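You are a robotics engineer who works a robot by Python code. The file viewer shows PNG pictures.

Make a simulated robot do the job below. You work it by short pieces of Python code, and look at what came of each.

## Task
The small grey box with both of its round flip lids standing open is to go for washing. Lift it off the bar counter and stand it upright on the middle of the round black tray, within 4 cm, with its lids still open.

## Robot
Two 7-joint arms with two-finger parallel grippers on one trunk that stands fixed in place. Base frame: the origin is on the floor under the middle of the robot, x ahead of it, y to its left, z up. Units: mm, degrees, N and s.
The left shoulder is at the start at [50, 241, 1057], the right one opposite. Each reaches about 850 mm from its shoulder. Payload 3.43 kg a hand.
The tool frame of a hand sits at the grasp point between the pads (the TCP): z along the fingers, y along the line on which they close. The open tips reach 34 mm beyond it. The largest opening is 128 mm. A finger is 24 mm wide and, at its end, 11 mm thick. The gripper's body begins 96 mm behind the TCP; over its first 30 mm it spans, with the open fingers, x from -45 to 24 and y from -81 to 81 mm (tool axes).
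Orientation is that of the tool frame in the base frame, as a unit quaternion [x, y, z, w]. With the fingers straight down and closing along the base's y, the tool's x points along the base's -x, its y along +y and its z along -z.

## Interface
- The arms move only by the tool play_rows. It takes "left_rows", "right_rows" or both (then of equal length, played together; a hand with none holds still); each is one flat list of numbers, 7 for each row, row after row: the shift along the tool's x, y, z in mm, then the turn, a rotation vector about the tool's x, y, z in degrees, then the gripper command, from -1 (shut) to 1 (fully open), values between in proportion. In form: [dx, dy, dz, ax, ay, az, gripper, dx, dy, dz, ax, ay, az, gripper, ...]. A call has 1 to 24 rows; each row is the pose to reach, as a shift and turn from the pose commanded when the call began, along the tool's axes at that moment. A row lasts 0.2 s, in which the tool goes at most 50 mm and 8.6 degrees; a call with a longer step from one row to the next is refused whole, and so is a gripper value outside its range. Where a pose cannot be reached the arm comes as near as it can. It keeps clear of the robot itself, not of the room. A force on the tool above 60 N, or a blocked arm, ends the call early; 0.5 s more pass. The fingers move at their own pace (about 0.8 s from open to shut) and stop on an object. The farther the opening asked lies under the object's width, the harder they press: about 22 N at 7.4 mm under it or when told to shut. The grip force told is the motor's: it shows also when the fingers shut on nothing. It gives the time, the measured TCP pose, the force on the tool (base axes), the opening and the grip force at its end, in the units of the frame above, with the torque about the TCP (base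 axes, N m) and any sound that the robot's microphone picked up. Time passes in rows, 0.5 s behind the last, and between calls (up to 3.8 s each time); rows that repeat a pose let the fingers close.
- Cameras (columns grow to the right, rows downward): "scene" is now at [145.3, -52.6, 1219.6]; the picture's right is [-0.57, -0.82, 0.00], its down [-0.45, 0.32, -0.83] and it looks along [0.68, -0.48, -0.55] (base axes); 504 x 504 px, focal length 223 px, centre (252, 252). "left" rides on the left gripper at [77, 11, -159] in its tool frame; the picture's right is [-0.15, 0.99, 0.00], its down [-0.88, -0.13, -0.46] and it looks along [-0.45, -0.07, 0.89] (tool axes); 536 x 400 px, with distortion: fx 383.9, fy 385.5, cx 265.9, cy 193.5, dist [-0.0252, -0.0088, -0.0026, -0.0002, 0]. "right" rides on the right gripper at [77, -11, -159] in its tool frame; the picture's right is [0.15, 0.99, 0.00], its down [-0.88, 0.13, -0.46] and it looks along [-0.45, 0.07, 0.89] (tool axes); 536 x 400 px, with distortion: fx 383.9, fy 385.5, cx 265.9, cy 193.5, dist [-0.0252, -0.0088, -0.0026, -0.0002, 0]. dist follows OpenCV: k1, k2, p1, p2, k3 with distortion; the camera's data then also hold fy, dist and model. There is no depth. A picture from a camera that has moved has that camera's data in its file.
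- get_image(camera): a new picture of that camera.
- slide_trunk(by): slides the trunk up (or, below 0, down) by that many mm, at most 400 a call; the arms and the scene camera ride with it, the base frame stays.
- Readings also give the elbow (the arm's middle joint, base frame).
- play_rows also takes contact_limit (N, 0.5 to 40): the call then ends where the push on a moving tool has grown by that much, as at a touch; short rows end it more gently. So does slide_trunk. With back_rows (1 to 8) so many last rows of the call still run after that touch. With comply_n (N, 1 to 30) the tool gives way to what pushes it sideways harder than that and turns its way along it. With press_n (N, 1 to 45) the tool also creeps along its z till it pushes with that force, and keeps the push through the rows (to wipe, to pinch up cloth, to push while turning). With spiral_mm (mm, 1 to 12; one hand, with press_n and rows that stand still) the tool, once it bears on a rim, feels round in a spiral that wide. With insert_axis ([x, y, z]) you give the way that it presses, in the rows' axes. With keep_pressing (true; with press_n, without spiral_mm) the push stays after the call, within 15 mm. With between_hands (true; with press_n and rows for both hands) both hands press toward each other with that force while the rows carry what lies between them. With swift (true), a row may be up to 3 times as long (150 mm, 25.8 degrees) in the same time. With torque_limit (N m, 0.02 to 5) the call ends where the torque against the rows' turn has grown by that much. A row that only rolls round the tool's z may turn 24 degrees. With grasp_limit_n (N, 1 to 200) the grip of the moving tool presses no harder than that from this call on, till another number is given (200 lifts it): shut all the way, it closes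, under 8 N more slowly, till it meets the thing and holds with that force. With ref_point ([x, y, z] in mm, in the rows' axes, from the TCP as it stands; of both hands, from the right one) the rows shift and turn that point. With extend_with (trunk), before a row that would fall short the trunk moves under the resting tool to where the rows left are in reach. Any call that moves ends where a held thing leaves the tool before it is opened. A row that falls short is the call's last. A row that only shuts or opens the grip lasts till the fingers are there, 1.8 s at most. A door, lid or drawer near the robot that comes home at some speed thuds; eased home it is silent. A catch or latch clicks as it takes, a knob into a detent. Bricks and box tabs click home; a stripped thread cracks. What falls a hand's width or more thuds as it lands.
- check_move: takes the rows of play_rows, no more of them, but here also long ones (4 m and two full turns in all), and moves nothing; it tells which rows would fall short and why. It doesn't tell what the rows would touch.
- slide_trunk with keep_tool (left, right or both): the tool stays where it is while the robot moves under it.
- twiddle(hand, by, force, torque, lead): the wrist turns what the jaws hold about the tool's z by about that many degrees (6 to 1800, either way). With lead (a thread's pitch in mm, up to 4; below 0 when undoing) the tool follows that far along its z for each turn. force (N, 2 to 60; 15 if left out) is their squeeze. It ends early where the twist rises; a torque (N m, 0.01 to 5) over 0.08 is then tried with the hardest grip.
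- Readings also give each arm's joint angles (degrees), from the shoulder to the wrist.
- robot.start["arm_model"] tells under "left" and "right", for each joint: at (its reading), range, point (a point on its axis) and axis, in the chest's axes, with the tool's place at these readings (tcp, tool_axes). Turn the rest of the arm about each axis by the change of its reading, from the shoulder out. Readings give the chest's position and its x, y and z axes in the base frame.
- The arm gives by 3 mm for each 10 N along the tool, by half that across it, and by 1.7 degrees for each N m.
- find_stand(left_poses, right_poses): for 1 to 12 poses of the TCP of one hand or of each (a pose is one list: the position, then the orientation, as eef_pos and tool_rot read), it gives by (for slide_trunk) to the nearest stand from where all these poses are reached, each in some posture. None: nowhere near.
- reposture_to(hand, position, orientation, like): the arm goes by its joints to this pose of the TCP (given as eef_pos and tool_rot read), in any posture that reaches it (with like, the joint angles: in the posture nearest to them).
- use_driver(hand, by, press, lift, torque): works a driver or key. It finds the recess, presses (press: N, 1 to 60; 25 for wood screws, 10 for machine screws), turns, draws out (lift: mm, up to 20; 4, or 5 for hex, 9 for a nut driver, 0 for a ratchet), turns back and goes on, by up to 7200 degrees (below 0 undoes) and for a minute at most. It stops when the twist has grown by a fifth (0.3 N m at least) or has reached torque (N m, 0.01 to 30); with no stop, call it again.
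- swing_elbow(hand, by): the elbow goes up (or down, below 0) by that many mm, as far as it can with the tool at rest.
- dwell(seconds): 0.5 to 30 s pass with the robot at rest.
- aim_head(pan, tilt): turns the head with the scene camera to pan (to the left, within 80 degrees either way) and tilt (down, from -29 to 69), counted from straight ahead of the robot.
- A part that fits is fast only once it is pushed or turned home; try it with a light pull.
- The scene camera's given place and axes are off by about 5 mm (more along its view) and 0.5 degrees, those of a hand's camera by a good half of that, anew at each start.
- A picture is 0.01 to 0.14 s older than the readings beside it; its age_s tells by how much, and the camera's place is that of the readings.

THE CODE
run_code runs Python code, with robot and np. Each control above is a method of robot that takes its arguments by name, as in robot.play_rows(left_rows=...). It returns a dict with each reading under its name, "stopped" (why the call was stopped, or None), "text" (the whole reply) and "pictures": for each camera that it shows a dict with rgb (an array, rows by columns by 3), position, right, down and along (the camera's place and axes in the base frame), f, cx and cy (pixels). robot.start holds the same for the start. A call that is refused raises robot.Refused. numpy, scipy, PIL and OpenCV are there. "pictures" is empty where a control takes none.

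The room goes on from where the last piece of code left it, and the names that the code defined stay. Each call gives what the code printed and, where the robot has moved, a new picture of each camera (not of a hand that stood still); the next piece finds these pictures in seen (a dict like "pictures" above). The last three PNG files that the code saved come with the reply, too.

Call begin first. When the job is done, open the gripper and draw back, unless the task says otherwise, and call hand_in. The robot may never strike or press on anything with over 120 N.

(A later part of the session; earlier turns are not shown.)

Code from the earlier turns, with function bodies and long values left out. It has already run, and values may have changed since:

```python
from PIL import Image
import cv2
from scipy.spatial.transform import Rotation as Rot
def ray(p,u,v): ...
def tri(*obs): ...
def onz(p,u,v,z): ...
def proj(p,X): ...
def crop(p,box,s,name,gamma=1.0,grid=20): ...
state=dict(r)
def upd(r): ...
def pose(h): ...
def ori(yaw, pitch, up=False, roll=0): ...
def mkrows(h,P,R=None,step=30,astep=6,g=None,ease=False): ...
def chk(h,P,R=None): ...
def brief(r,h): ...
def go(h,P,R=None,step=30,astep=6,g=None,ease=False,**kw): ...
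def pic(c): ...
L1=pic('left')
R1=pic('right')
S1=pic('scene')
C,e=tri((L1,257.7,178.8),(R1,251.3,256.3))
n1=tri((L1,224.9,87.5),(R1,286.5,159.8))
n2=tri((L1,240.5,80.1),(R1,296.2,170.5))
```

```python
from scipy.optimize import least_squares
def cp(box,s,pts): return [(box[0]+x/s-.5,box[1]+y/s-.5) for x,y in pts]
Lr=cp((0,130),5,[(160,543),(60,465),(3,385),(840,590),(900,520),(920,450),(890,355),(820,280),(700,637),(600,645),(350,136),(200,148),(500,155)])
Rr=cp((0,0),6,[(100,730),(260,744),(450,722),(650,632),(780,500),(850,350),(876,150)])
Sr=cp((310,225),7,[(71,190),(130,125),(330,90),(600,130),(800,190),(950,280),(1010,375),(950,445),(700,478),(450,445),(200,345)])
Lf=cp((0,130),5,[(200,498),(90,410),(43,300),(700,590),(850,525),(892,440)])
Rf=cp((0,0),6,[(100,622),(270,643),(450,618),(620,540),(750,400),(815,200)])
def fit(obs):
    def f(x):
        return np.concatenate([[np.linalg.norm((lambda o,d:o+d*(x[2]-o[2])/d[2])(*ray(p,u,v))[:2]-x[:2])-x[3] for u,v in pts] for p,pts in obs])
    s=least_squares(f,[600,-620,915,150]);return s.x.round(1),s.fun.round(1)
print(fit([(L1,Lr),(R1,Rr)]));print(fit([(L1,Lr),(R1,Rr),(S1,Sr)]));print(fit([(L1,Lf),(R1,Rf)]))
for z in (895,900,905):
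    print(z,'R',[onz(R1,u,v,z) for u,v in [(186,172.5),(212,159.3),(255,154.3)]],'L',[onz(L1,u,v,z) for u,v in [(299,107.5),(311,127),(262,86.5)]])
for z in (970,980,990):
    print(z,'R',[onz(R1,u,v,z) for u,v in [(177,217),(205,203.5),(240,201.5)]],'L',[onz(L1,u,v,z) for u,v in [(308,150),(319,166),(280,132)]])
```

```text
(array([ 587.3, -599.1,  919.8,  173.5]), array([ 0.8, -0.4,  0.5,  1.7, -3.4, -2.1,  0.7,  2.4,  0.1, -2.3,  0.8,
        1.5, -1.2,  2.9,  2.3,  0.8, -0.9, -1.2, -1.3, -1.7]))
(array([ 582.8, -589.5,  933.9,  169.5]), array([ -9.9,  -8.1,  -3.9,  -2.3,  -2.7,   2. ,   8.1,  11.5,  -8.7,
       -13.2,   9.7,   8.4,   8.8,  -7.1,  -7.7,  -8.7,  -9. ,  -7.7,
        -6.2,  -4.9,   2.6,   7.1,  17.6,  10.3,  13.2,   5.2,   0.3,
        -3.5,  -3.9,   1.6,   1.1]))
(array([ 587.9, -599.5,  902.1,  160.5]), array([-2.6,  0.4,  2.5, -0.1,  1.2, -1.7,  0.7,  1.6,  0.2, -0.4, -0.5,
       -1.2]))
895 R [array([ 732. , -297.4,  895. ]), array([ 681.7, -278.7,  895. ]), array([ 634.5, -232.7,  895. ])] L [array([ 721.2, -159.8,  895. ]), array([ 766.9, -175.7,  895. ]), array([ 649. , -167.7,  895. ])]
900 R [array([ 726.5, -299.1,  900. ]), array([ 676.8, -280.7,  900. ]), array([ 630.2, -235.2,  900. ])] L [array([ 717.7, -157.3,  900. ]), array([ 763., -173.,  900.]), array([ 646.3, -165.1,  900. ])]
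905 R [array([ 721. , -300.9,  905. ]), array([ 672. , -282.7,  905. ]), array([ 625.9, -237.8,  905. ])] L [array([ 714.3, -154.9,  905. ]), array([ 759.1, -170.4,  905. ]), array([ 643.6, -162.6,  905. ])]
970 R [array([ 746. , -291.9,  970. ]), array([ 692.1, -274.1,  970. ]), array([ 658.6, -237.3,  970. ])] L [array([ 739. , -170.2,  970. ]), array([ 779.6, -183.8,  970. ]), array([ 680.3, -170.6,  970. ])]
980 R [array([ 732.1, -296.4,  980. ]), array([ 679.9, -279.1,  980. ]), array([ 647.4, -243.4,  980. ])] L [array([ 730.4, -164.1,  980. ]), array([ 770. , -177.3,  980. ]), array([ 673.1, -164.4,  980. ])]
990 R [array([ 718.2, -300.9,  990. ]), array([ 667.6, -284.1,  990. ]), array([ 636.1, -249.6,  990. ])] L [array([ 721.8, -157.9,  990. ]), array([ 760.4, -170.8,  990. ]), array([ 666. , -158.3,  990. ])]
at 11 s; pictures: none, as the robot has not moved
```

```python
yawB=-17.5
U=np.array([np.cos(np.radians(yawB)),np.sin(np.radians(yawB)),0]);V=np.array([-U[1],U[0],0])
def bf(X): d=np.array(X)-C;return np.array([d@U,d@V,X[2]]).round(1)
print('corners',[bf(onz(R1,u,v,900)) for u,v in [(186,172.5),(212,159.3)]],[bf(onz(L1,u,v,900)) for u,v in [(299,107.5),(311,127)]])
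print('noz',bf(n1[0]),bf(n2[0]))
print('post R',[bf(onz(R1,u,v,984)) for u,v in [(190.5,213),(208,213.7),(210,224)]])
print('post L',[bf(onz(L1,u,v,984)) for u,v in [(297.5,154.5),(311.5,159),(291,160)]])
for z in (1060,1070):
  print('post top R',[bf(onz(R1,u,v,z)) for u,v in [(181.5,260.5),(202,261.5),(204.5,269),(185,269)]])
  print('post top L',[bf(onz(L1,u,v,z)) for u,v in [(302.5,194.5),(317.5,197.5),(293,203),(242,218),(262,219)]])
print(bf([689.3,-251.3,1136.5]),bf([712.9,-179.3,1137.8]))
AM=robot.start['arm_model']
def fk(h,q,chest=None):
    m=AM[h];chest=np.array(state['chest position']) if chest is None else chest
    Rr_=np.eye(3);t=np.zeros(3);pts=[]
    for i in range(7):
        a=np.array(m['axis'][i]);a=a/np.linalg.norm(a);p=np.array(m['point'][i])
        pts.append(Rr_@p+t+chest)
        Ri=Rot.from_rotvec(a*np.radians(q[i]-m['at'][i])).as_matrix()
        t=Rr_@(p-Ri@p)+t;Rr_=Rr_@Ri
    return Rr_@np.array(m['tcp'])+t+chest,Rot.from_matrix(Rr_@np.array(m['tool_axes']).T),np.array(pts)
p,Rq,pts=fk('right',state['right_joint angles']);print(p,Rq.as_quat(),pts.round())
```

```text
corners [array([ 84.6, -68.8, 900. ]), array([ 31.7, -66.2, 900. ])] [array([ 33.6,  63.7, 900. ]), array([ 81.5,  62.4, 900. ])]
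noz [-63.9  -8.8 908.6] [-62.8  17.3 909.3]
post R [array([ 61.8, -63.6, 984. ]), array([ 42.9, -48.2, 984. ]), array([ 58. , -28.7, 984. ])]
post L [array([ 43.5,  45.3, 984. ]), array([ 64.1,  58.6, 984. ]), array([ 48.6,  31.9, 984. ])]
post top R [array([  59.5,  -65.3, 1060. ]), array([  39.7,  -48.8, 1060. ]), array([  51.,  -33., 1060.]), array([  72.2,  -47.5, 1060. ])]
post top L [array([  40.8,   44.5, 1060. ]), array([  58.9,   58.7, 1060. ]), array([  50.5,   25.1, 1060. ]), array([  40. ,  -52.4, 1060. ]), array([  59.1,  -30.1, 1060. ])]
post top R [array([  44.8,  -76.7, 1070. ]), array([  25.9,  -60.8, 1070. ]), array([  36.6,  -45.7, 1070. ]), array([  57. ,  -59.5, 1070. ])]
post top L [array([  28.3,   49.2, 1070. ]), array([  45.9,   62.9, 1070. ]), array([  37.8,   30.4, 1070. ]), array([  27.6,  -44.7, 1070. ]), array([  46.1,  -23.1, 1070. ])]
[  34.8  -34.4 1136.5] [  35.6   41.3 1137.8]
[ 402.12941047 -364.79397943 1182.32448808] [-0.22764135  0.95207913  0.06220972  0.19456285] [[  50. -176. 1056.]
 [  50. -240. 1056.]
 [  78. -324. 1085.]
 [ 154. -510. 1168.]
 [ 212. -492. 1245.]
 [ 321. -414. 1399.]
 [ 340. -402. 1348.]]
at 11 s; pictures: none, as the robot has not moved
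```

```python
def ik(h,P,R,q0,w=0.02):
    rg=np.array(AM[h]['range']);mid=rg.mean(1);half=(rg[:,1]-rg[:,0])/2
    def f(q):
        p,Rq,_=fk(h,q)
        return np.concatenate([p-P,np.degrees((R.inv()*Rq).as_rotvec())*3,3*((q-mid)/half)**2])
    s=least_squares(f,np.clip(q0,rg[:,0]+1,rg[:,1]-1),bounds=(rg[:,0],rg[:,1]))
    return s.x.round(),round(np.linalg.norm(s.fun[:6]),1),fk(h,s.x)[2][3].round()
rng=np.random.default_rng(0)
Pg=np.array([C[0],C[1],1019])-8*U
for up in (False,True):
    Rg=ori(yawB,20,up);zt=Rg.apply([0,0,1])
    sols=set()
    for k in range(8):
        q,e,el=ik('right',Pg,Rg,np.array([0,30,0,90,0,0,0])+rng.normal(0,50,7))
        if e<3: sols.add(tuple(q))
    for q in sols:
        print(up,np.array(q),'\n   pre',ik('right',Pg-130*zt+[0,0,30],Rg,np.array(q)),'\n   place',ik('right',np.array([565,-592,1025]),ori(-30,20,up),np.array(q)))
print(state['right_joint angles'])
```

```text
False [ 75.  32. -63. 103.  12. -91.  68.] 
   pre (array([ 114.,   35.,  -91.,  121.,   44., -103.,   94.]), np.float64(0.1), array([ 293., -400., 1165.])) 
   place (array([ 39.,  85., -27., 104.,  34., -57.,  58.]), np.float64(0.0), array([  88., -548., 1038.]))
True [-66. 147.  67. 103.  36. -77. -81.] 
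   pre (array([-52., 147.,  74., 121.,  51., -94., -77.]), np.float64(0.3), array([ 266., -393., 1219.])) 
   place (array([ -7., 107.,   2., 104.,  35., -44., -98.]), np.float64(0.0), array([  80., -536., 1145.]))
True [ 93.  36. -86. 103.  24. -87. -97.] 
   pre (array([120.,  34., -98., 121.,  47., -99., -82.]), np.float64(0.0), array([ 282., -399., 1188.])) 
   place (array([  56.,   86.,  -45.,  104.,   34.,  -56., -119.]), np.float64(0.0), array([  85., -549., 1049.]))
True [ 46.  -4. -15. 103. 155.  86.  22.] 
   pre (array([ 51., -14., -20., 121., 143., 109.,  11.]), np.float64(0.1), array([ 293., -158.,  881.])) 
   place (array([ 70.,  -7.,  61., 104., 160.,  75., -50.]), np.float64(0.1), array([ 345., -219.,  962.]))
True [ -66.  147.   67.  103. -144.   77.   99.] 
   pre (array([ -52.,  147.,   74.,  121., -129.,   94.,  103.]), np.float64(0.3), array([ 266., -393., 1219.])) 
   place (array([ -10.,  101.,   10.,  104., -144.,   48.,   74.]), np.float64(0.1), array([  79., -544., 1113.]))
[-44.2, 115.9, 97.9, 86.9, -67.5, 115.1, -172.6]
at 11 s; pictures: none, as the robot has not moved
```

```python
ql=np.array(state['left_joint angles'])
for P,R in [([560,100,1170],ori(-65,45)),([540,100,1220],ori(-55,55))]:
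    print(ik('left',np.array(P),R,ql),chk('left',P,R))
Rg=ori(yawB,20);zt=Rg.apply([0,0,1])
for q0 in ([-52,140,74,121,-129,94,-77],[114,35,-91,121,-136,103,-86],[114,35,-91,121,44,-103,94]):
    print(q0)
    q=np.array(q0)
    for P,R in [([500,-400,1170],Rg),(Pg-100*zt,Rg),(Pg,Rg),(Pg+[0,0,70],Rg),([565,-592,1090],ori(-30,20)),([565,-592,1025],ori(-30,20)),([460,-530,1070],ori(-30,20))]:
        q,e,el=ik('right',np.array(P),R,q);print('  ',q,e,el)
print(chk('right',[500,-400,1170],Rg))
```

```text
(array([  98.,   32.,  -47.,   86.,  -90.,   90., -172.]), np.float64(49.7), array([ 317.,  392., 1105.])) left hand would fall short: row 2, 3, 4 (row 2: joint 7 at its end (1 is at the shoulder); short by 14.0 mm and 3.0 degrees; another posture of the arm reaches the last pose; with extend_with the robot looks for a place from which the rows are in reach)
(array([ 110.,   23.,  -49.,   72.,  -90.,  104., -172.]), np.float64(28.3), array([ 319.,  352., 1166.])) left hand would fall short: row 3, 4 (row 3: joint 7 at its end (1 is at the shoulder); short by 35.0 mm and 5.0 degrees; another posture of the arm reaches the last pose; with extend_with the robot looks for a place from which the rows are in reach)
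[-52, 140, 74, 121, -129, 94, -77]
   [   7.  117.   22.  124. -115.   62. -109.] 0.0 [  51. -512. 1206.]
   [ -56.  147.   69.  119. -135.   90.  -75.] 0.2 [ 278. -393. 1200.]
   [ -66.  147.   67.  103. -144.   77.  -81.] 0.2 [ 299. -393. 1161.]
   [ -60.  147.   72.   99. -136.   78.  -89.] 0.3 [ 287. -393. 1186.]
   [  -3.  112.    5.  101. -131.   45. -108.] 0.0 [  76. -526. 1174.]
   [  -7.  106.    3.  104. -145.   45. -100.] 0.1 [  80. -538. 1139.]
   [  44.  111.  -33.  129. -136.   58. -103.] 0.1 [ -10. -533. 1142.]
[114, 35, -91, 121, -136, 103, -86]
   [ 107.   76.  -65.  124. -126.   87. -124.] 0.0 [ 135. -537. 1091.]
   [ 121.   34. -109.  119. -136.   91.  -76.] 0.1 [ 282. -396. 1191.]
   [ 109.   35. -106.  103. -147.   80.  -85.] 0.0 [ 303. -400. 1138.]
   [ 116.   34. -103.   99. -138.   80.  -92.] 0.0 [ 292. -397. 1170.]
   [  80.   84.  -58.  101. -138.   63. -129.] 0.0 [ 102. -546. 1058.]
   [  59.   87.  -48.  104. -146.   56. -119.] 0.0 [  85. -549. 1050.]
   [  44.  111.  -33.  129. -136.   58. -103.] 0.1 [ -10. -533. 1142.]
[114, 35, -91, 121, 44, -103, 94]
   [ 99.  75. -56. 124.  53. -89.  55.] 0.0 [ 143. -535. 1082.]
   [ 101.   36.  -86.  119.   32. -102.   90.] 0.0 [ 307. -406. 1107.]
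   [ 75.  32. -63. 103.  12. -91.  68.] 0.0 [ 316. -389.  996.]
   [ 93.  33. -74.  99.  26. -91.  72.] 0.0 [ 318. -394. 1077.]
   [ 64.  82. -40. 101.  41. -64.  48.] 0.0 [ 107. -545. 1045.]
   [ 39.  85. -27. 104.  34. -57.  58.] 0.0 [  88. -548. 1038.]
   [ 60. 105. -44. 129.  44. -64.  70.] 0.0 [  -2. -543. 1103.]
every row is in reach
at 11 s; pictures: scene
```

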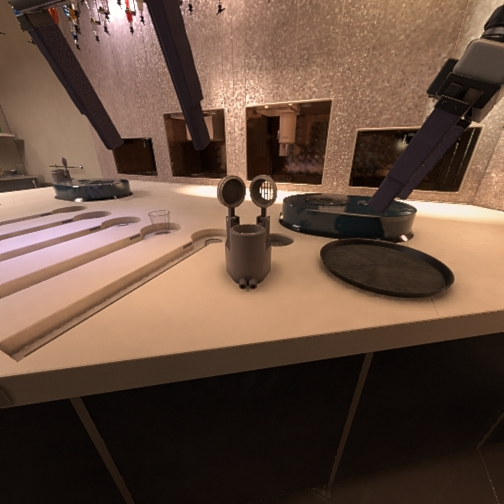

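```python
Pl=np.array([560,120,1200]);Rl=ori(-65,15,True)
q,e,el=ik('left',Pl,Rl,np.array([98,32,-47,86,-90,90,0]));print(q,e,el)
r=upd(robot.reposture_to(hand='left',position=[float(x) for x in Pl],orientation=[float(x) for x in Rl.as_quat()],like=[float(x) for x in q]));brief(r,'left')
r=go('right',[500,-400,1170],Rg)
```

```text
[ 94.  49. -57.  87. -59.  57. -25.] 0.0 [ 264.  465. 1083.]
t 13.6 stopped None ('eef_pos', [560.5, 120.5, 1200.1]) ('tool_rot', [0.669, -0.426, 0.513, 0.328]) ('wrist_force', [0.3, -0.2, -1.0]) ('ft_torque', [0.0, -0.02, -0.03]) ('width', 128.0) ('gripper_force', 0.0) ('joint angles', [138.3, 49.1, -122.8, 87.2, -5.3, 40.7, -57.7]) ('elbow', [204.2, 464.9, 1210.0]) chest [-0.4, 1.0, 1057.1]
t 16.3 stopped None ('eef_pos', [499.7, -397.8, 1172.8]) ('tool_rot', [0.127, 0.808, -0.087, 0.569]) ('wrist_force', [-0.1, 0.5, -0.5]) ('ft_torque', [0.02, 0.01, 0.02]) ('width', 127.8) ('gripper_force', 0.0) ('joint angles', [-45.3, 103.2, 84.2, 124.1, -122.8, 82.2, -119.3]) ('elbow', [114.4, -541.0, 1119.6]) chest [-0.4, 1.0, 1056.6]
at 16 s; pictures: scene, right, left
```

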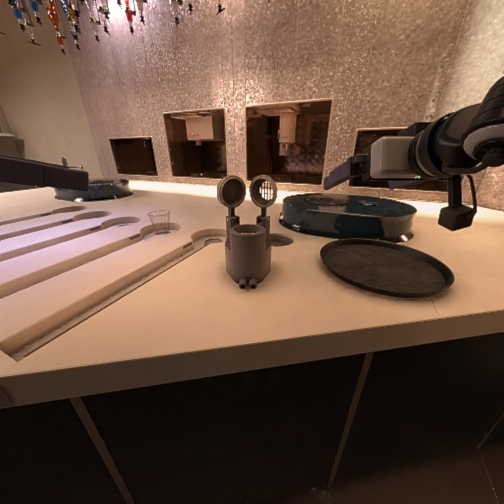

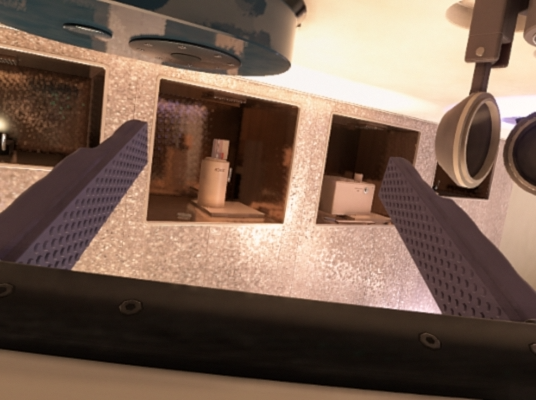

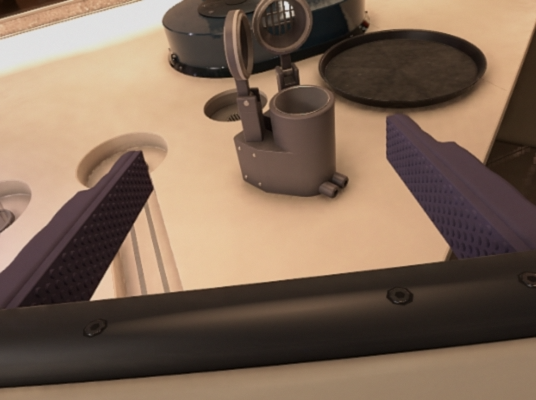

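```python
L2=pic('left');R2=pic('right')
qa=np.array(state['right_joint angles']);qb=np.array([107,76,-65,124,-126,87,-124])
tr=np.array([fk('right',qa+(qb-qa)*t)[0] for t in np.linspace(0,1,7)]);print(tr.round())
if tr[:,2].min()>1080 and tr[:,0].max()<570:
    r=upd(robot.reposture_to(hand='right',position=[500.,-400.,1170.],orientation=[float(x) for x in Rg.as_quat()],like=[float(x) for x in qb]));brief(r,'right')
crop(L2,(210,0,370,210),5,'a.png',0.7)
print(proj(L2,[C,[587.5,-599.3,902]]))
```

```text
[[ 500. -398. 1173.]
 [ 476. -453. 1177.]
 [ 460. -488. 1165.]
 [ 460. -495. 1149.]
 [ 474. -474. 1142.]
 [ 491. -436. 1152.]
 [ 500. -399. 1176.]]
t 21.9 stopped None ('eef_pos', [500.6, -399.4, 1170.1]) ('tool_rot', [0.123, 0.81, -0.087, 0.567]) ('wrist_force', [0.1, -0.6, 1.1]) ('ft_torque', [-0.01, -0.01, -0.01]) ('width', 127.8) ('gripper_force', 0.1) ('joint angles', [100.9, 75.8, -59.3, 124.7, -126.6, 88.5, -124.1]) ('elbow', [141.8, -531.9, 1084.5]) chest [0.5, -0.2, 1060.6]
[[303.0625382  104.26188184]
 [397.92466671  71.67388018]]
at 22 s; pictures: scene, right, a.png
```

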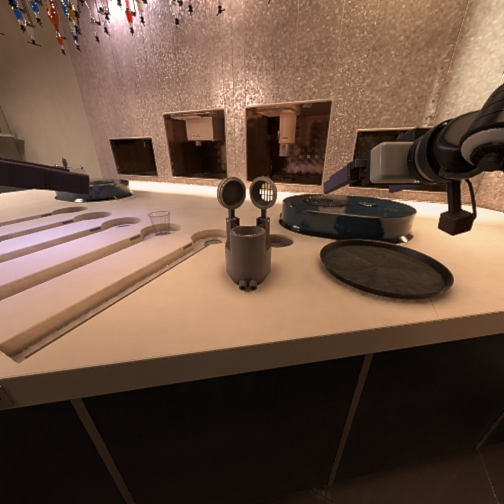

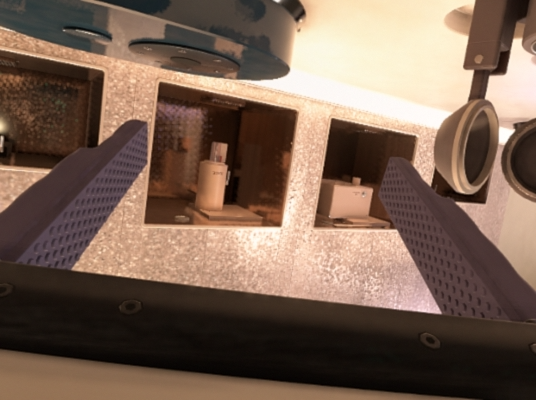

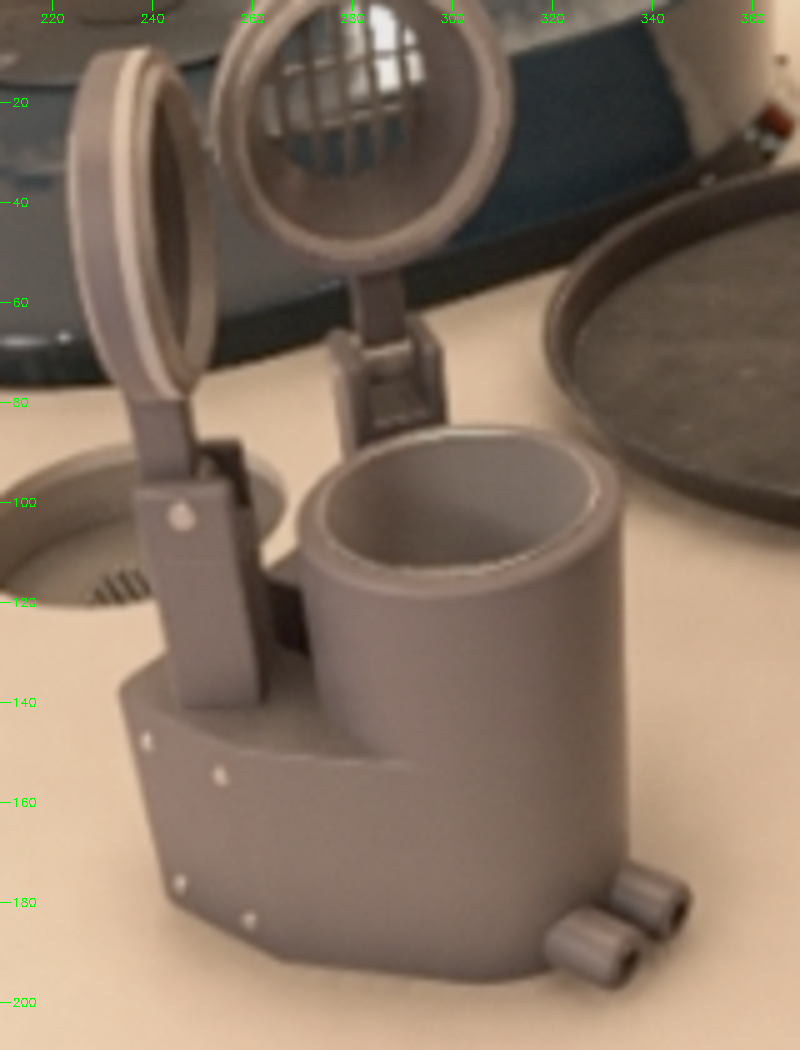

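```python
print(tri((L1,257.7,178.8),(R1,251.3,256.3),(L2,301.5,99.3)),tri((L1,257.7,178.8),(L2,301.5,99.3)),tri((R1,251.3,256.3),(L2,301.5,99.3)))
print(tri((L1,240.5,80.1),(R1,296.2,170.5),(L2,334.8,191)),tri((L1,224.9,87.5),(R1,286.5,159.8),(L2,344.8,181)))
Ppre=Pg-130*zt+[0,0,10];print(Ppre,chk('right',Ppre,Rg))
r=go('right',Ppre,Rg,step=25)
R3=pic('right');L3=pic('left')
```

```text
(array([ 666.7, -208.7, 1043.6]), [3.7, 1.1, 4.5]) (array([ 663.9, -203.6, 1048.2]), [3.9, 3.9]) (array([ 667.3, -209.9, 1045.1]), [2.7, 2.7])
(array([ 612.3, -174.1,  913.1]), [4.6, 1.4, 5.6]) (array([ 603.2, -198.8,  913. ]), [5.1, 1.5, 6.1])
[ 542.36416287 -168.8601209  1073.46261863] every row is in reach
t 24.5 stopped None ('eef_pos', [542.3, -170.2, 1073.4]) ('tool_rot', [0.125, 0.809, -0.088, 0.567]) ('wrist_force', [0.2, 0.1, -0.5]) ('ft_torque', [-0.03, 0.03, 0.01]) ('width', 127.8) ('gripper_force', 0.1) ('joint angles', [109.5, 34.8, -90.7, 122.7, -140.3, 104.5, -84.8]) ('elbow', [298.7, -404.7, 1147.3]) chest [-0.7, -0.3, 1058.2]
at 24 s; pictures: scene, right
```

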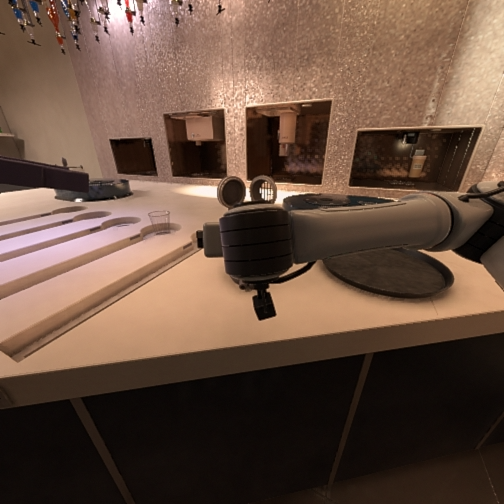

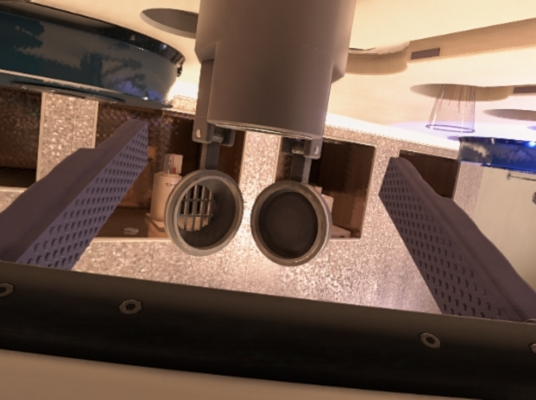

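```python
def overlay(p,curves,box,s,name,gamma=0.7):
    crop(p,box,s,name,gamma);c=np.array(Image.open(name))
    for X,col in curves:
        uv=(proj(p,X)+.5-np.array(box[:2]))*s
        for a in uv: cv2.circle(c,(int(a[0]),int(a[1])),2,col,-1)
    Image.fromarray(c).save(name)
def circ(c,r,z,n=60):
    a=np.linspace(0,2*np.pi,n,endpoint=False);return np.stack([c[0]+r*np.cos(a),c[1]+r*np.sin(a),0*a+z],1)
cv=[(circ(C,45.5,1043),(0,255,0)),(circ(C,45.5,984),(0,255,255))]
overlay(R3,cv,(150,0,380,280),4,'a.png')
overlay(L3,cv+[(np.array([pose('right')[0]]),(255,0,0))],(200,0,536,220),4,'b.png')
```

```text
at 24 s; pictures: a.png, b.png
```

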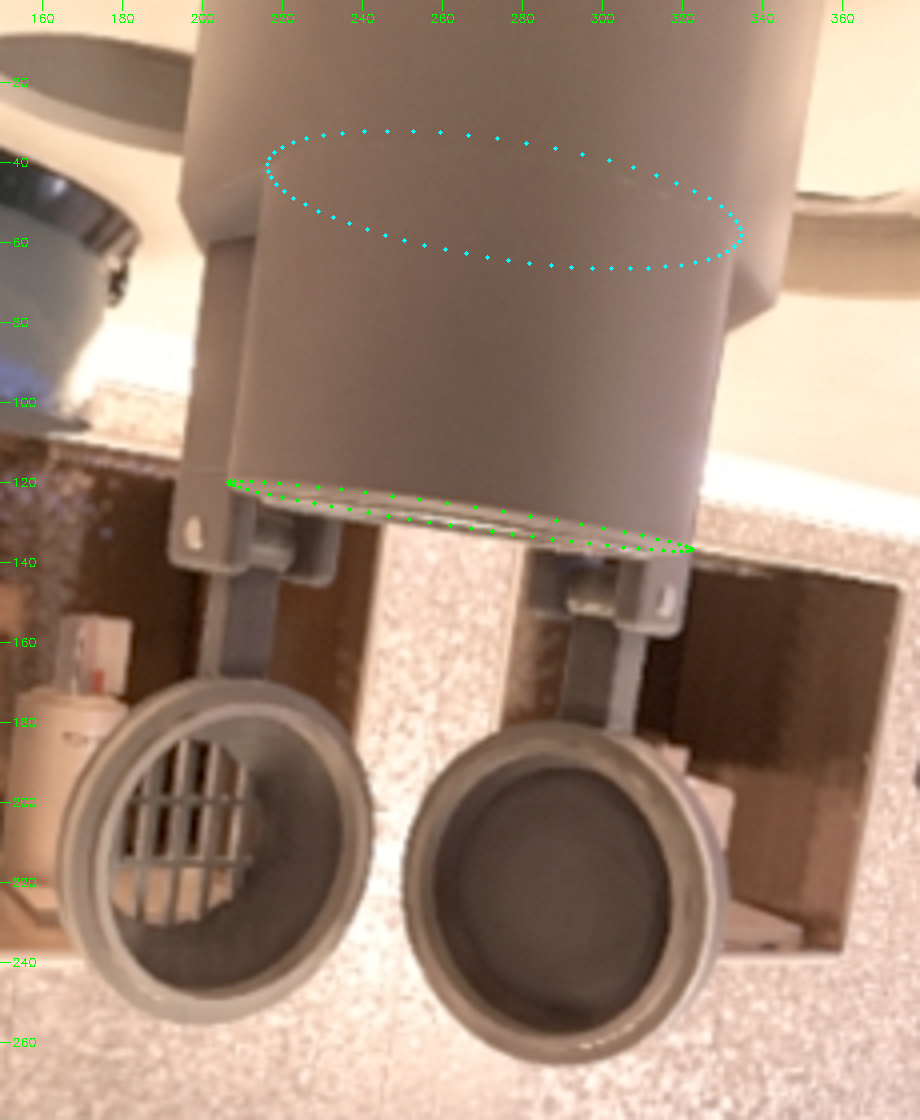

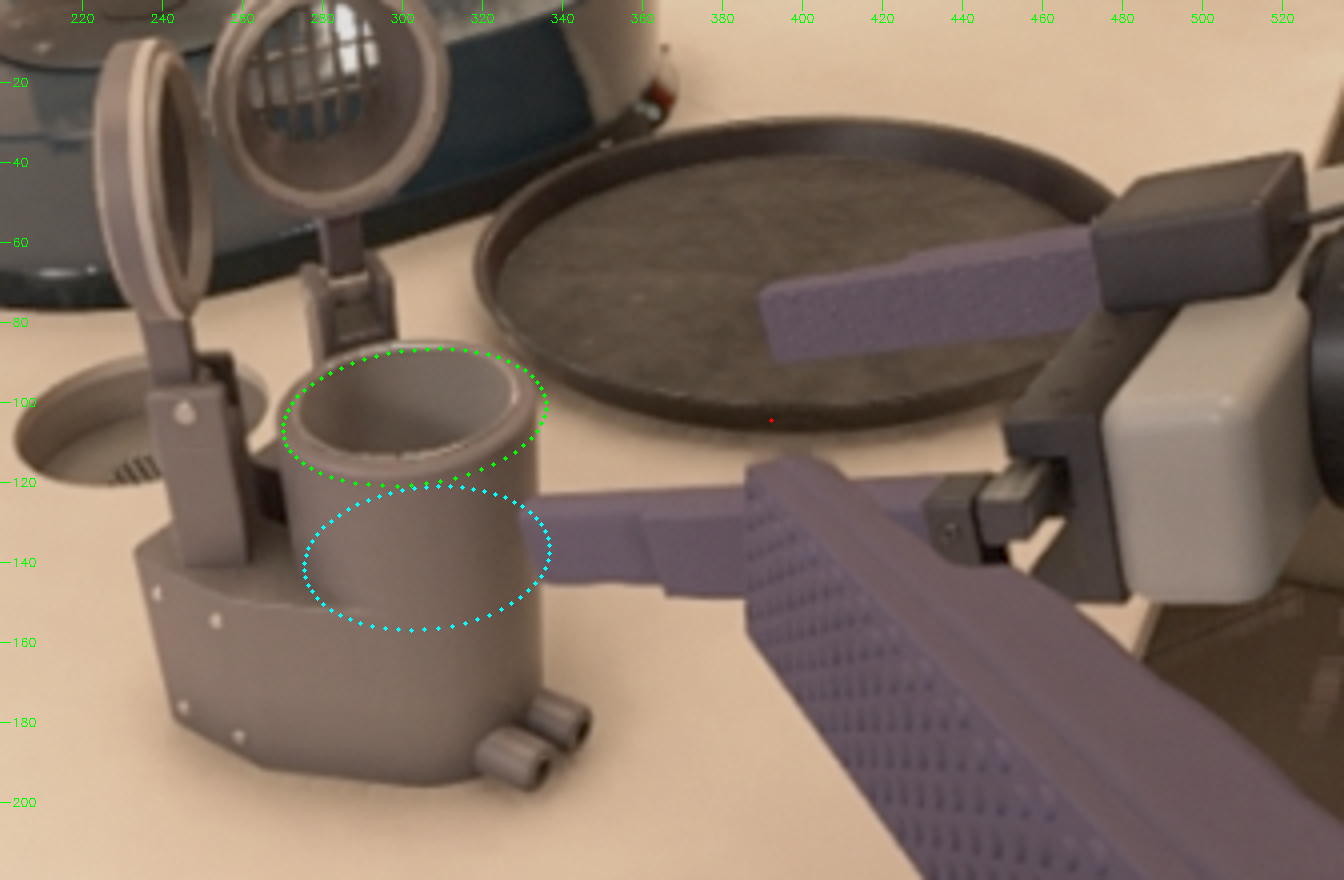

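```python
yawB=-21
U=np.array([np.cos(np.radians(yawB)),np.sin(np.radians(yawB)),0]);V=np.array([-U[1],U[0],0])
C=np.array([667,-208.3,1043.])
Rg=ori(yawB,20);zt=Rg.apply([0,0,1])
Pg=np.array([C[0],C[1],1020])-8*U
r=go('right',Pg-90*zt,Rg,step=15)
print(chk('right',Pg,Rg))
r=go('right',Pg,Rg,step=10,contact_limit=4)
print(bf(pose('right')[0]))
R4=pic('right');L4=pic('left')
crop(L4,(200,0,450,220),5,'a.png',0.7)
```

```text
t 25.4 stopped None ('eef_pos', [580.5, -173.8, 1050.6]) ('tool_rot', [0.15, 0.805, -0.104, 0.564]) ('wrist_force', [0.5, -0.9, 0.0]) ('ft_torque', [0.04, 0.0, -0.01]) ('width', 127.8) ('gripper_force', 0.0) ('joint angles', [112.6, 31.3, -100.8, 114.6, -140.5, 98.3, -79.6]) ('elbow', [303.4, -383.5, 1162.0]) chest [0.5, -0.9, 1056.1]
every row is in reach
t 29.4 stopped None ('eef_pos', [660.0, -205.7, 1021.3]) ('tool_rot', [0.149, 0.805, -0.103, 0.565]) ('wrist_force', [0.1, 0.3, -0.8]) ('ft_torque', [0.01, 0.01, 0.02]) ('width', 127.8) ('gripper_force', 0.0) ('joint angles', [107.7, 32.2, -104.6, 100.4, -146.6, 84.1, -84.2]) ('elbow', [312.6, -387.7, 1135.2]) chest [0.5, -0.9, 1056.1]
[-7.5000e+00 -1.0000e-01  1.0213e+03]
at 29 s; pictures: scene, right, a.png
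```

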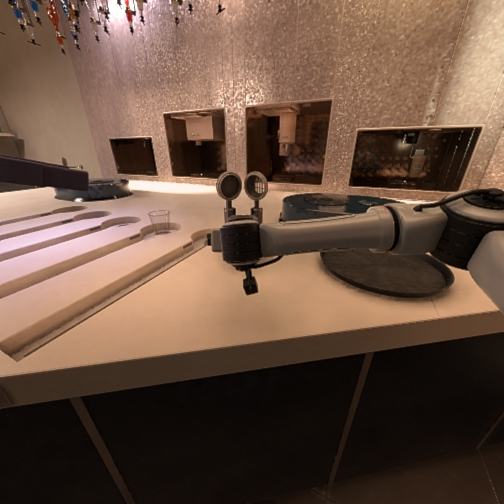

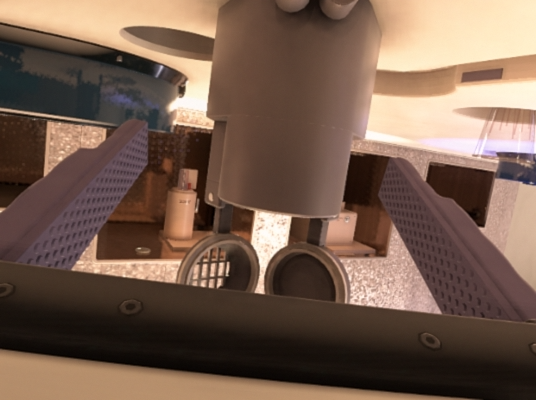

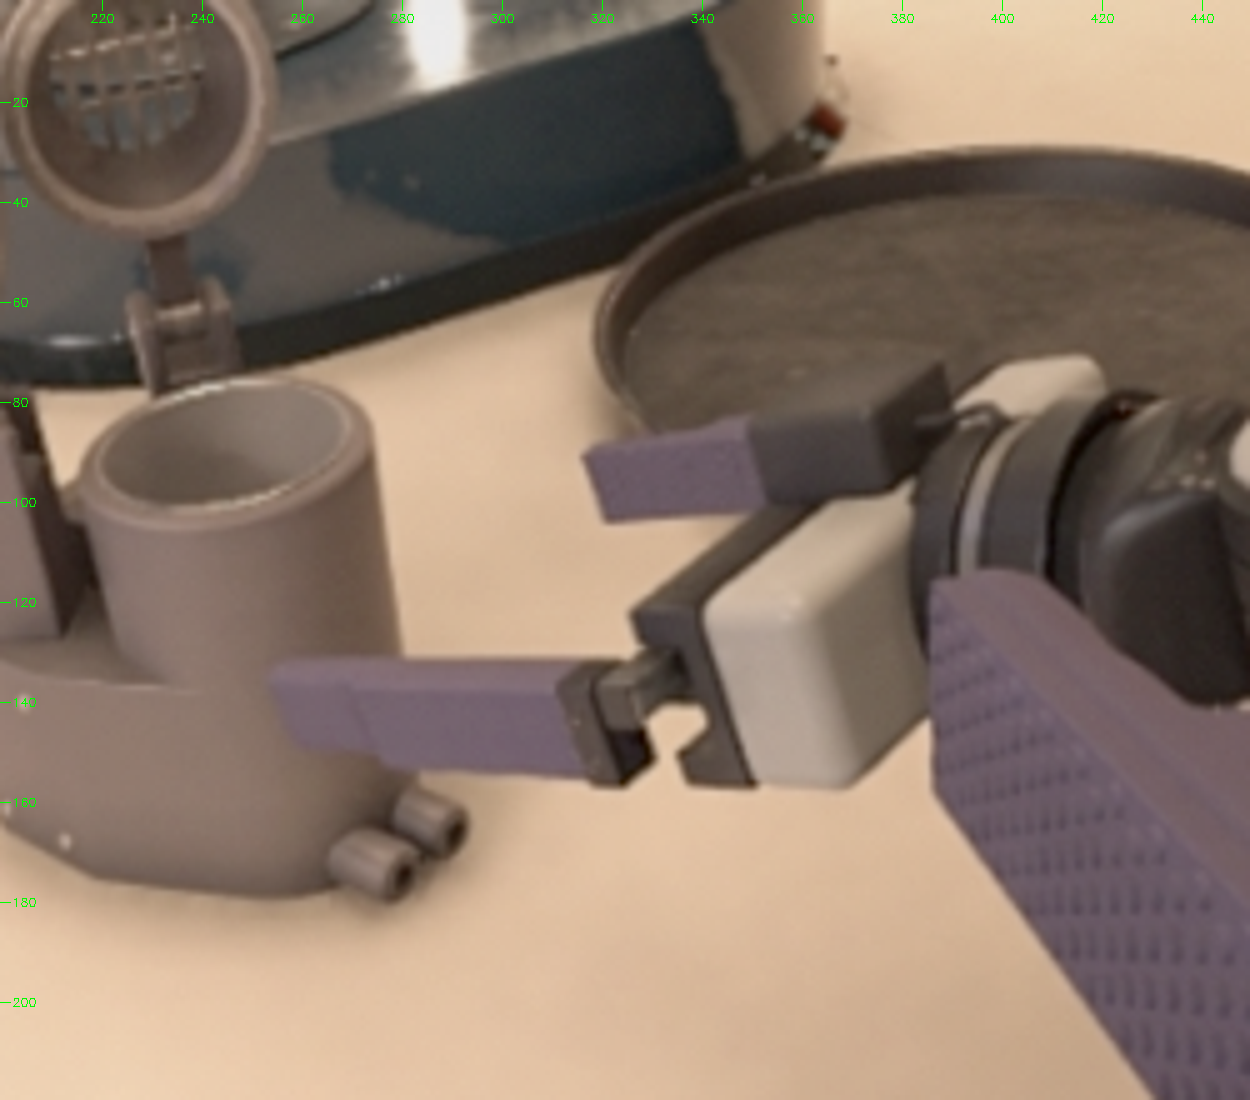

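```python
print(r['text'])
r=upd(robot.dwell(seconds=2));print(r['text'][-300:])
R5=pic('right');L5=pic('left');S5=pic('scene')
print(np.abs(L5['rgb'].astype(int)-L4['rgb']).mean(),np.abs(R5['rgb'].astype(int)-R4['rgb']).mean())
crop(L5,(140,0,340,200),5,'a.png',0.7)
crop(R5,(160,0,400,310),4,'b.png',0.7)
Image.fromarray(np.hstack([L3['rgb'],L5['rgb']])).resize((1608,600)).save('c.png')
```

```text
time_s: 29.4
left_eef_pos: [560.6, 120.5, 1199.9]
left_tool_rot: [0.67, -0.427, 0.513, 0.326]
left_wrist_force: [0.0, 0.9, -0.2]
left_ft_torque: [0.01, -0.01, -0.01]
left_width: 128.0
left_gripper_force: 0.0
left_joint angles: [138.3, 49.1, -122.7, 87.1, -5.4, 40.9, -57.7]
left_elbow: [201.4, 463.0, 1209.0]
right_eef_pos: [660.0, -205.7, 1021.3]
right_tool_rot: [0.149, 0.805, -0.103, 0.565]
right_wrist_force: [0.1, 0.3, -0.8]
right_ft_torque: [0.01, 0.01, 0.02]
right_width: 127.8
right_gripper_force: 0.0
right_joint angles: [107.7, 32.2, -104.6, 100.4, -146.6, 84.1, -84.2]
right_elbow: [312.6, -387.7, 1135.2]
right joints allow a turn about the tool's z of: [270.0, -110.0]
trunk travel left (down, up): [-228.0, 173.0]
chest position: [0.5, -0.9, 1056.1]
chest axes: [[1.0, 0.0, 0.0], [0.0, 1.0, 0.0], [0.0, 0.0, 1.0]]
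head pan, tilt: [-20.0, 24.9]
ripper_force: 0.0
right_joint angles: [107.7, 32.2, -104.6, 100.4, -146.6, 84.1, -84.1]
right_elbow: [312.6, -387.7, 1135.2]
trunk travel left (down, up): [-228.0, 173.0]
chest position: [0.5, -0.9, 1056.1]
chest axes: [[1.0, 0.0, 0.0], [0.0, 1.0, 0.0], [0.0, 0.0, 1.0]]
head pan, tilt: [-20.0, 24.9]
2.8277876243781095 1.8444107587064678
at 31 s; pictures: scene, a.png, b.png, c.png
```

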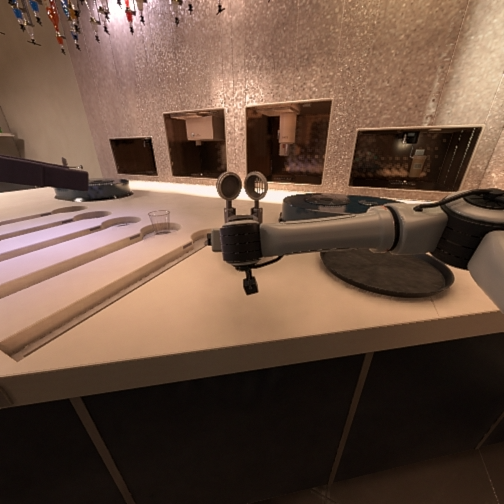

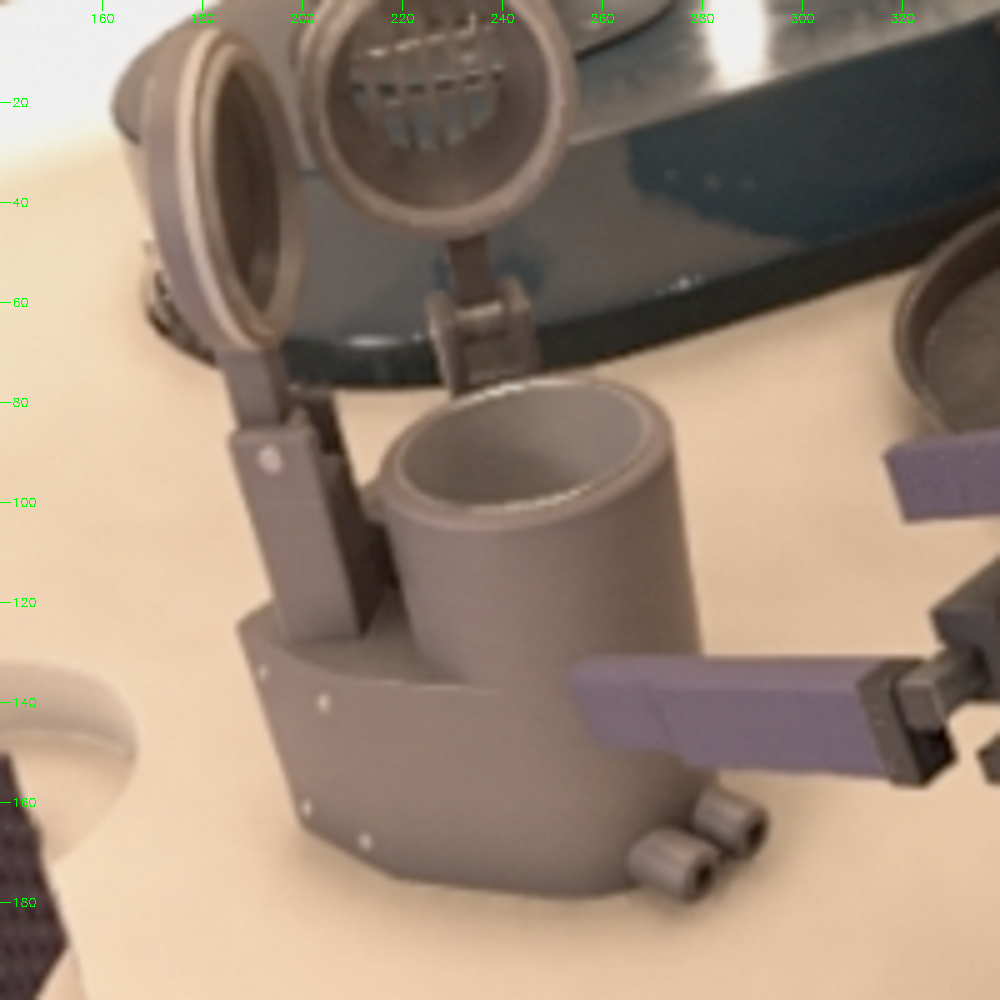

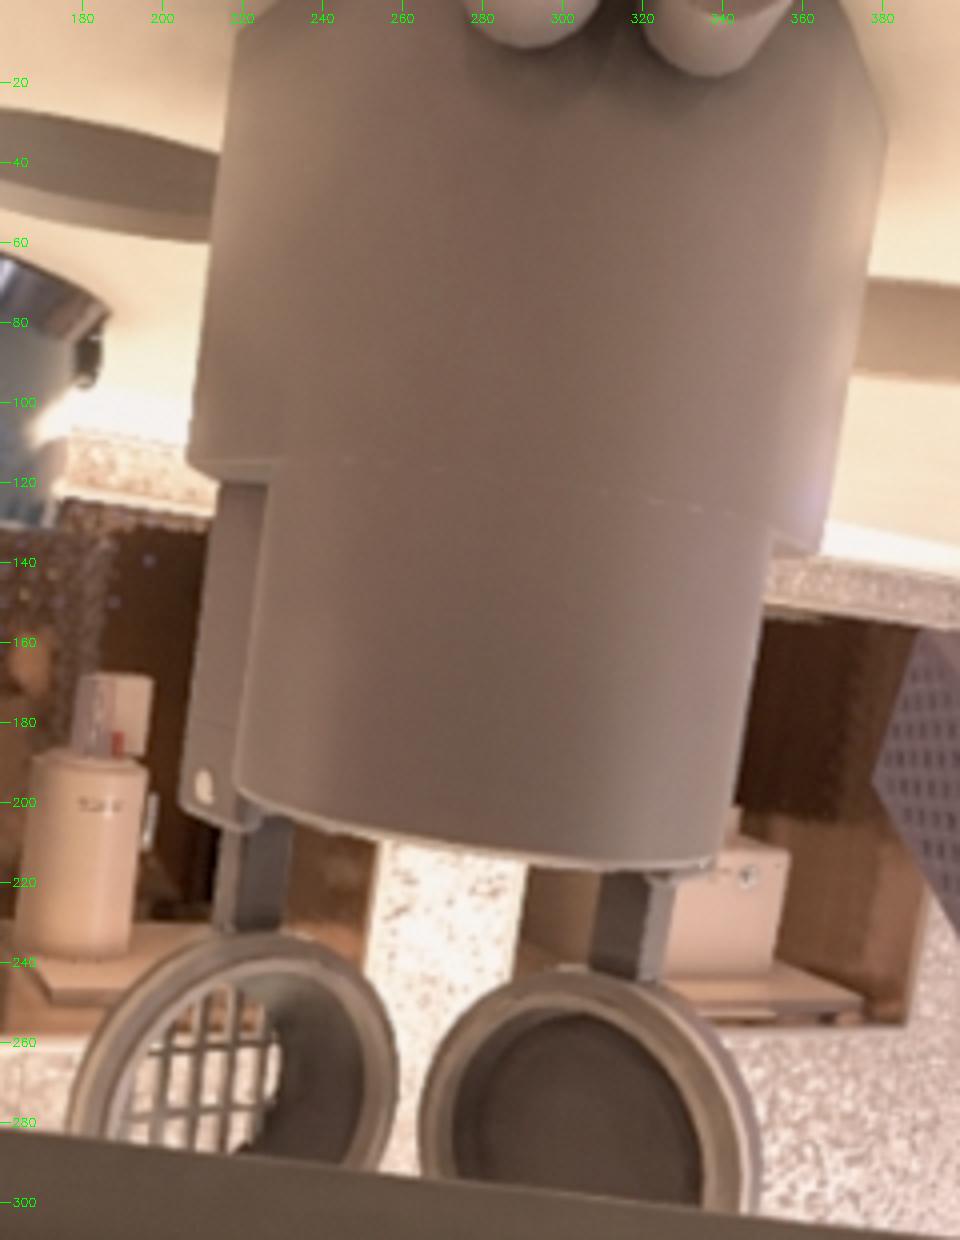

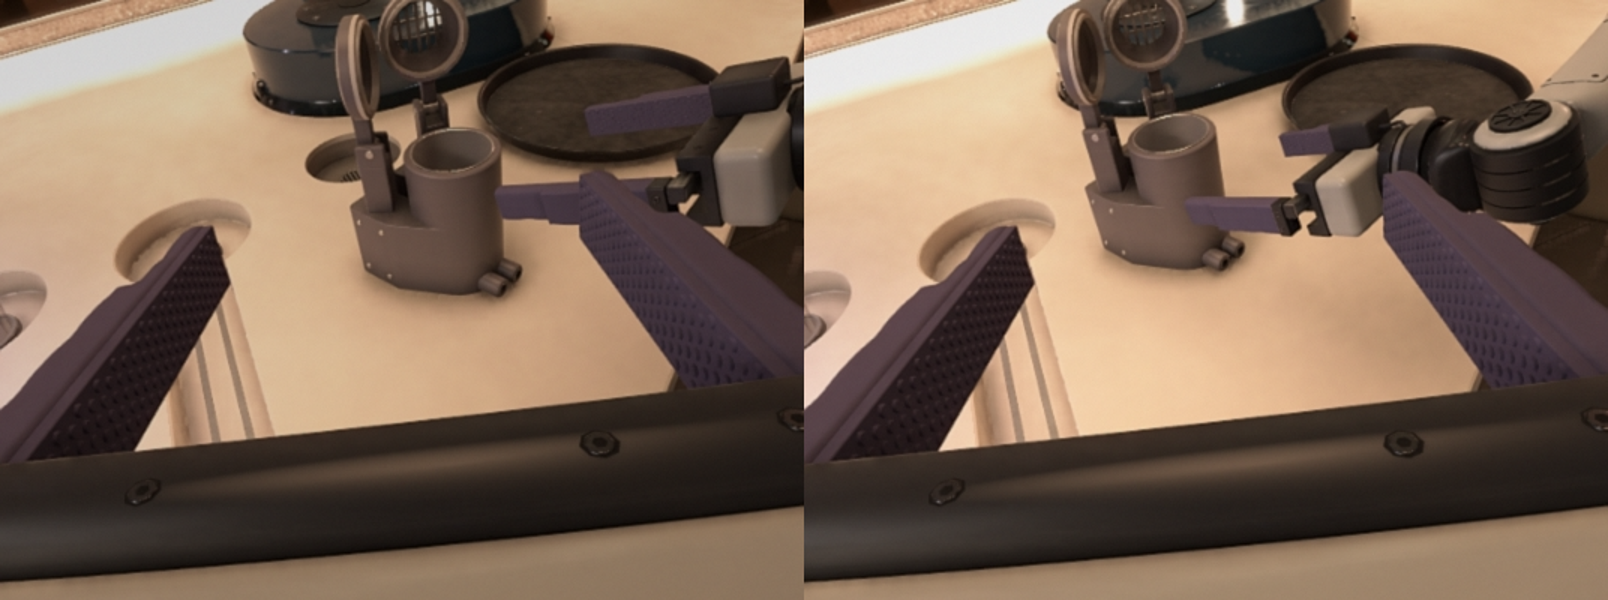

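```python
a=onz(L3,301.5,99.3,1047);b=onz(L5,243.9,88.6,1047);print(a,b,b-a,C+b-a)
print(tri((L5,243.9,88.6),(R5,279.3,204.5)))
# left side screws and nozzles: old and new
for (p,q,z) in [((239.3-.5,147.5-.5),(192-.5,134-.5),972),((253.7-.5,154.6-.5),(204.4-.5,140-.5),972),((334.8,191),(280,174),915),((344.8,181),(290.5,164.6),915),((245.8-.5,102.5-.5),(193.4-.5,91.4-.5),1062)]:
    a_=onz(L2,*p,z);b_=onz(L5,*q,z);print(a_,b_,b_-a_)
C2=C+b-a
def model(Cc,yaw):
    u=np.array([np.cos(np.radians(yaw)),np.sin(np.radians(yaw)),0]);v=np.array([-u[1],u[0],0]);o=np.array([Cc[0],Cc[1],0])
    pts=[o+u*a+v*b+[0,0,z] for a,b,z in [(33,65,900),(83,65,900),(33,-65,900),(83,-65,900),(33,65,984),(83,65,984),(33,-65,984),(83,-65,984),(51,55,1053),(51,-55,1053),(-63,13,910),(-63,-13,910)]]
    return [(circ(Cc,45.5,1043),(0,255,0)),(circ(Cc,45.5,984),(0,255,255)),(np.array(pts),(255,0,0))]
overlay(R5,model(C2,-21),(160,0,400,310),4,'a.png')
overlay(L5,model(C2,-21),(140,0,340,200),5,'b.png')
overlay(R3,model(C,-21),(160,0,400,310),4,'c.png')
```

```text
[ 668.8 -210.2 1047. ] [ 767.2 -228.3 1047. ] [ 98.4 -18.1   0. ] [ 765.4 -226.4 1043. ]
(array([ 767.8, -227.6, 1045.7]), [1.6, 1.6])
[ 769.2 -181.5  972. ] [ 868.9 -200.2  972. ] [ 99.7 -18.7   0. ]
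[ 738.8 -169.4  972. ] [ 837.6 -188.6  972. ] [ 98.8 -19.2   0. ]
[ 616.2 -178.4  915. ] [ 712.9 -196.7  915. ] [ 96.7 -18.3   0. ]
[ 607.3 -203.9  915. ] [ 704.3 -223.5  915. ] [ 97.  -19.6   0. ]
[ 733.4 -167.7 1062. ] [ 828.6 -185.7 1062. ] [ 95.2 -18.    0. ]
at 31 s; pictures: a.png, b.png, c.png
```

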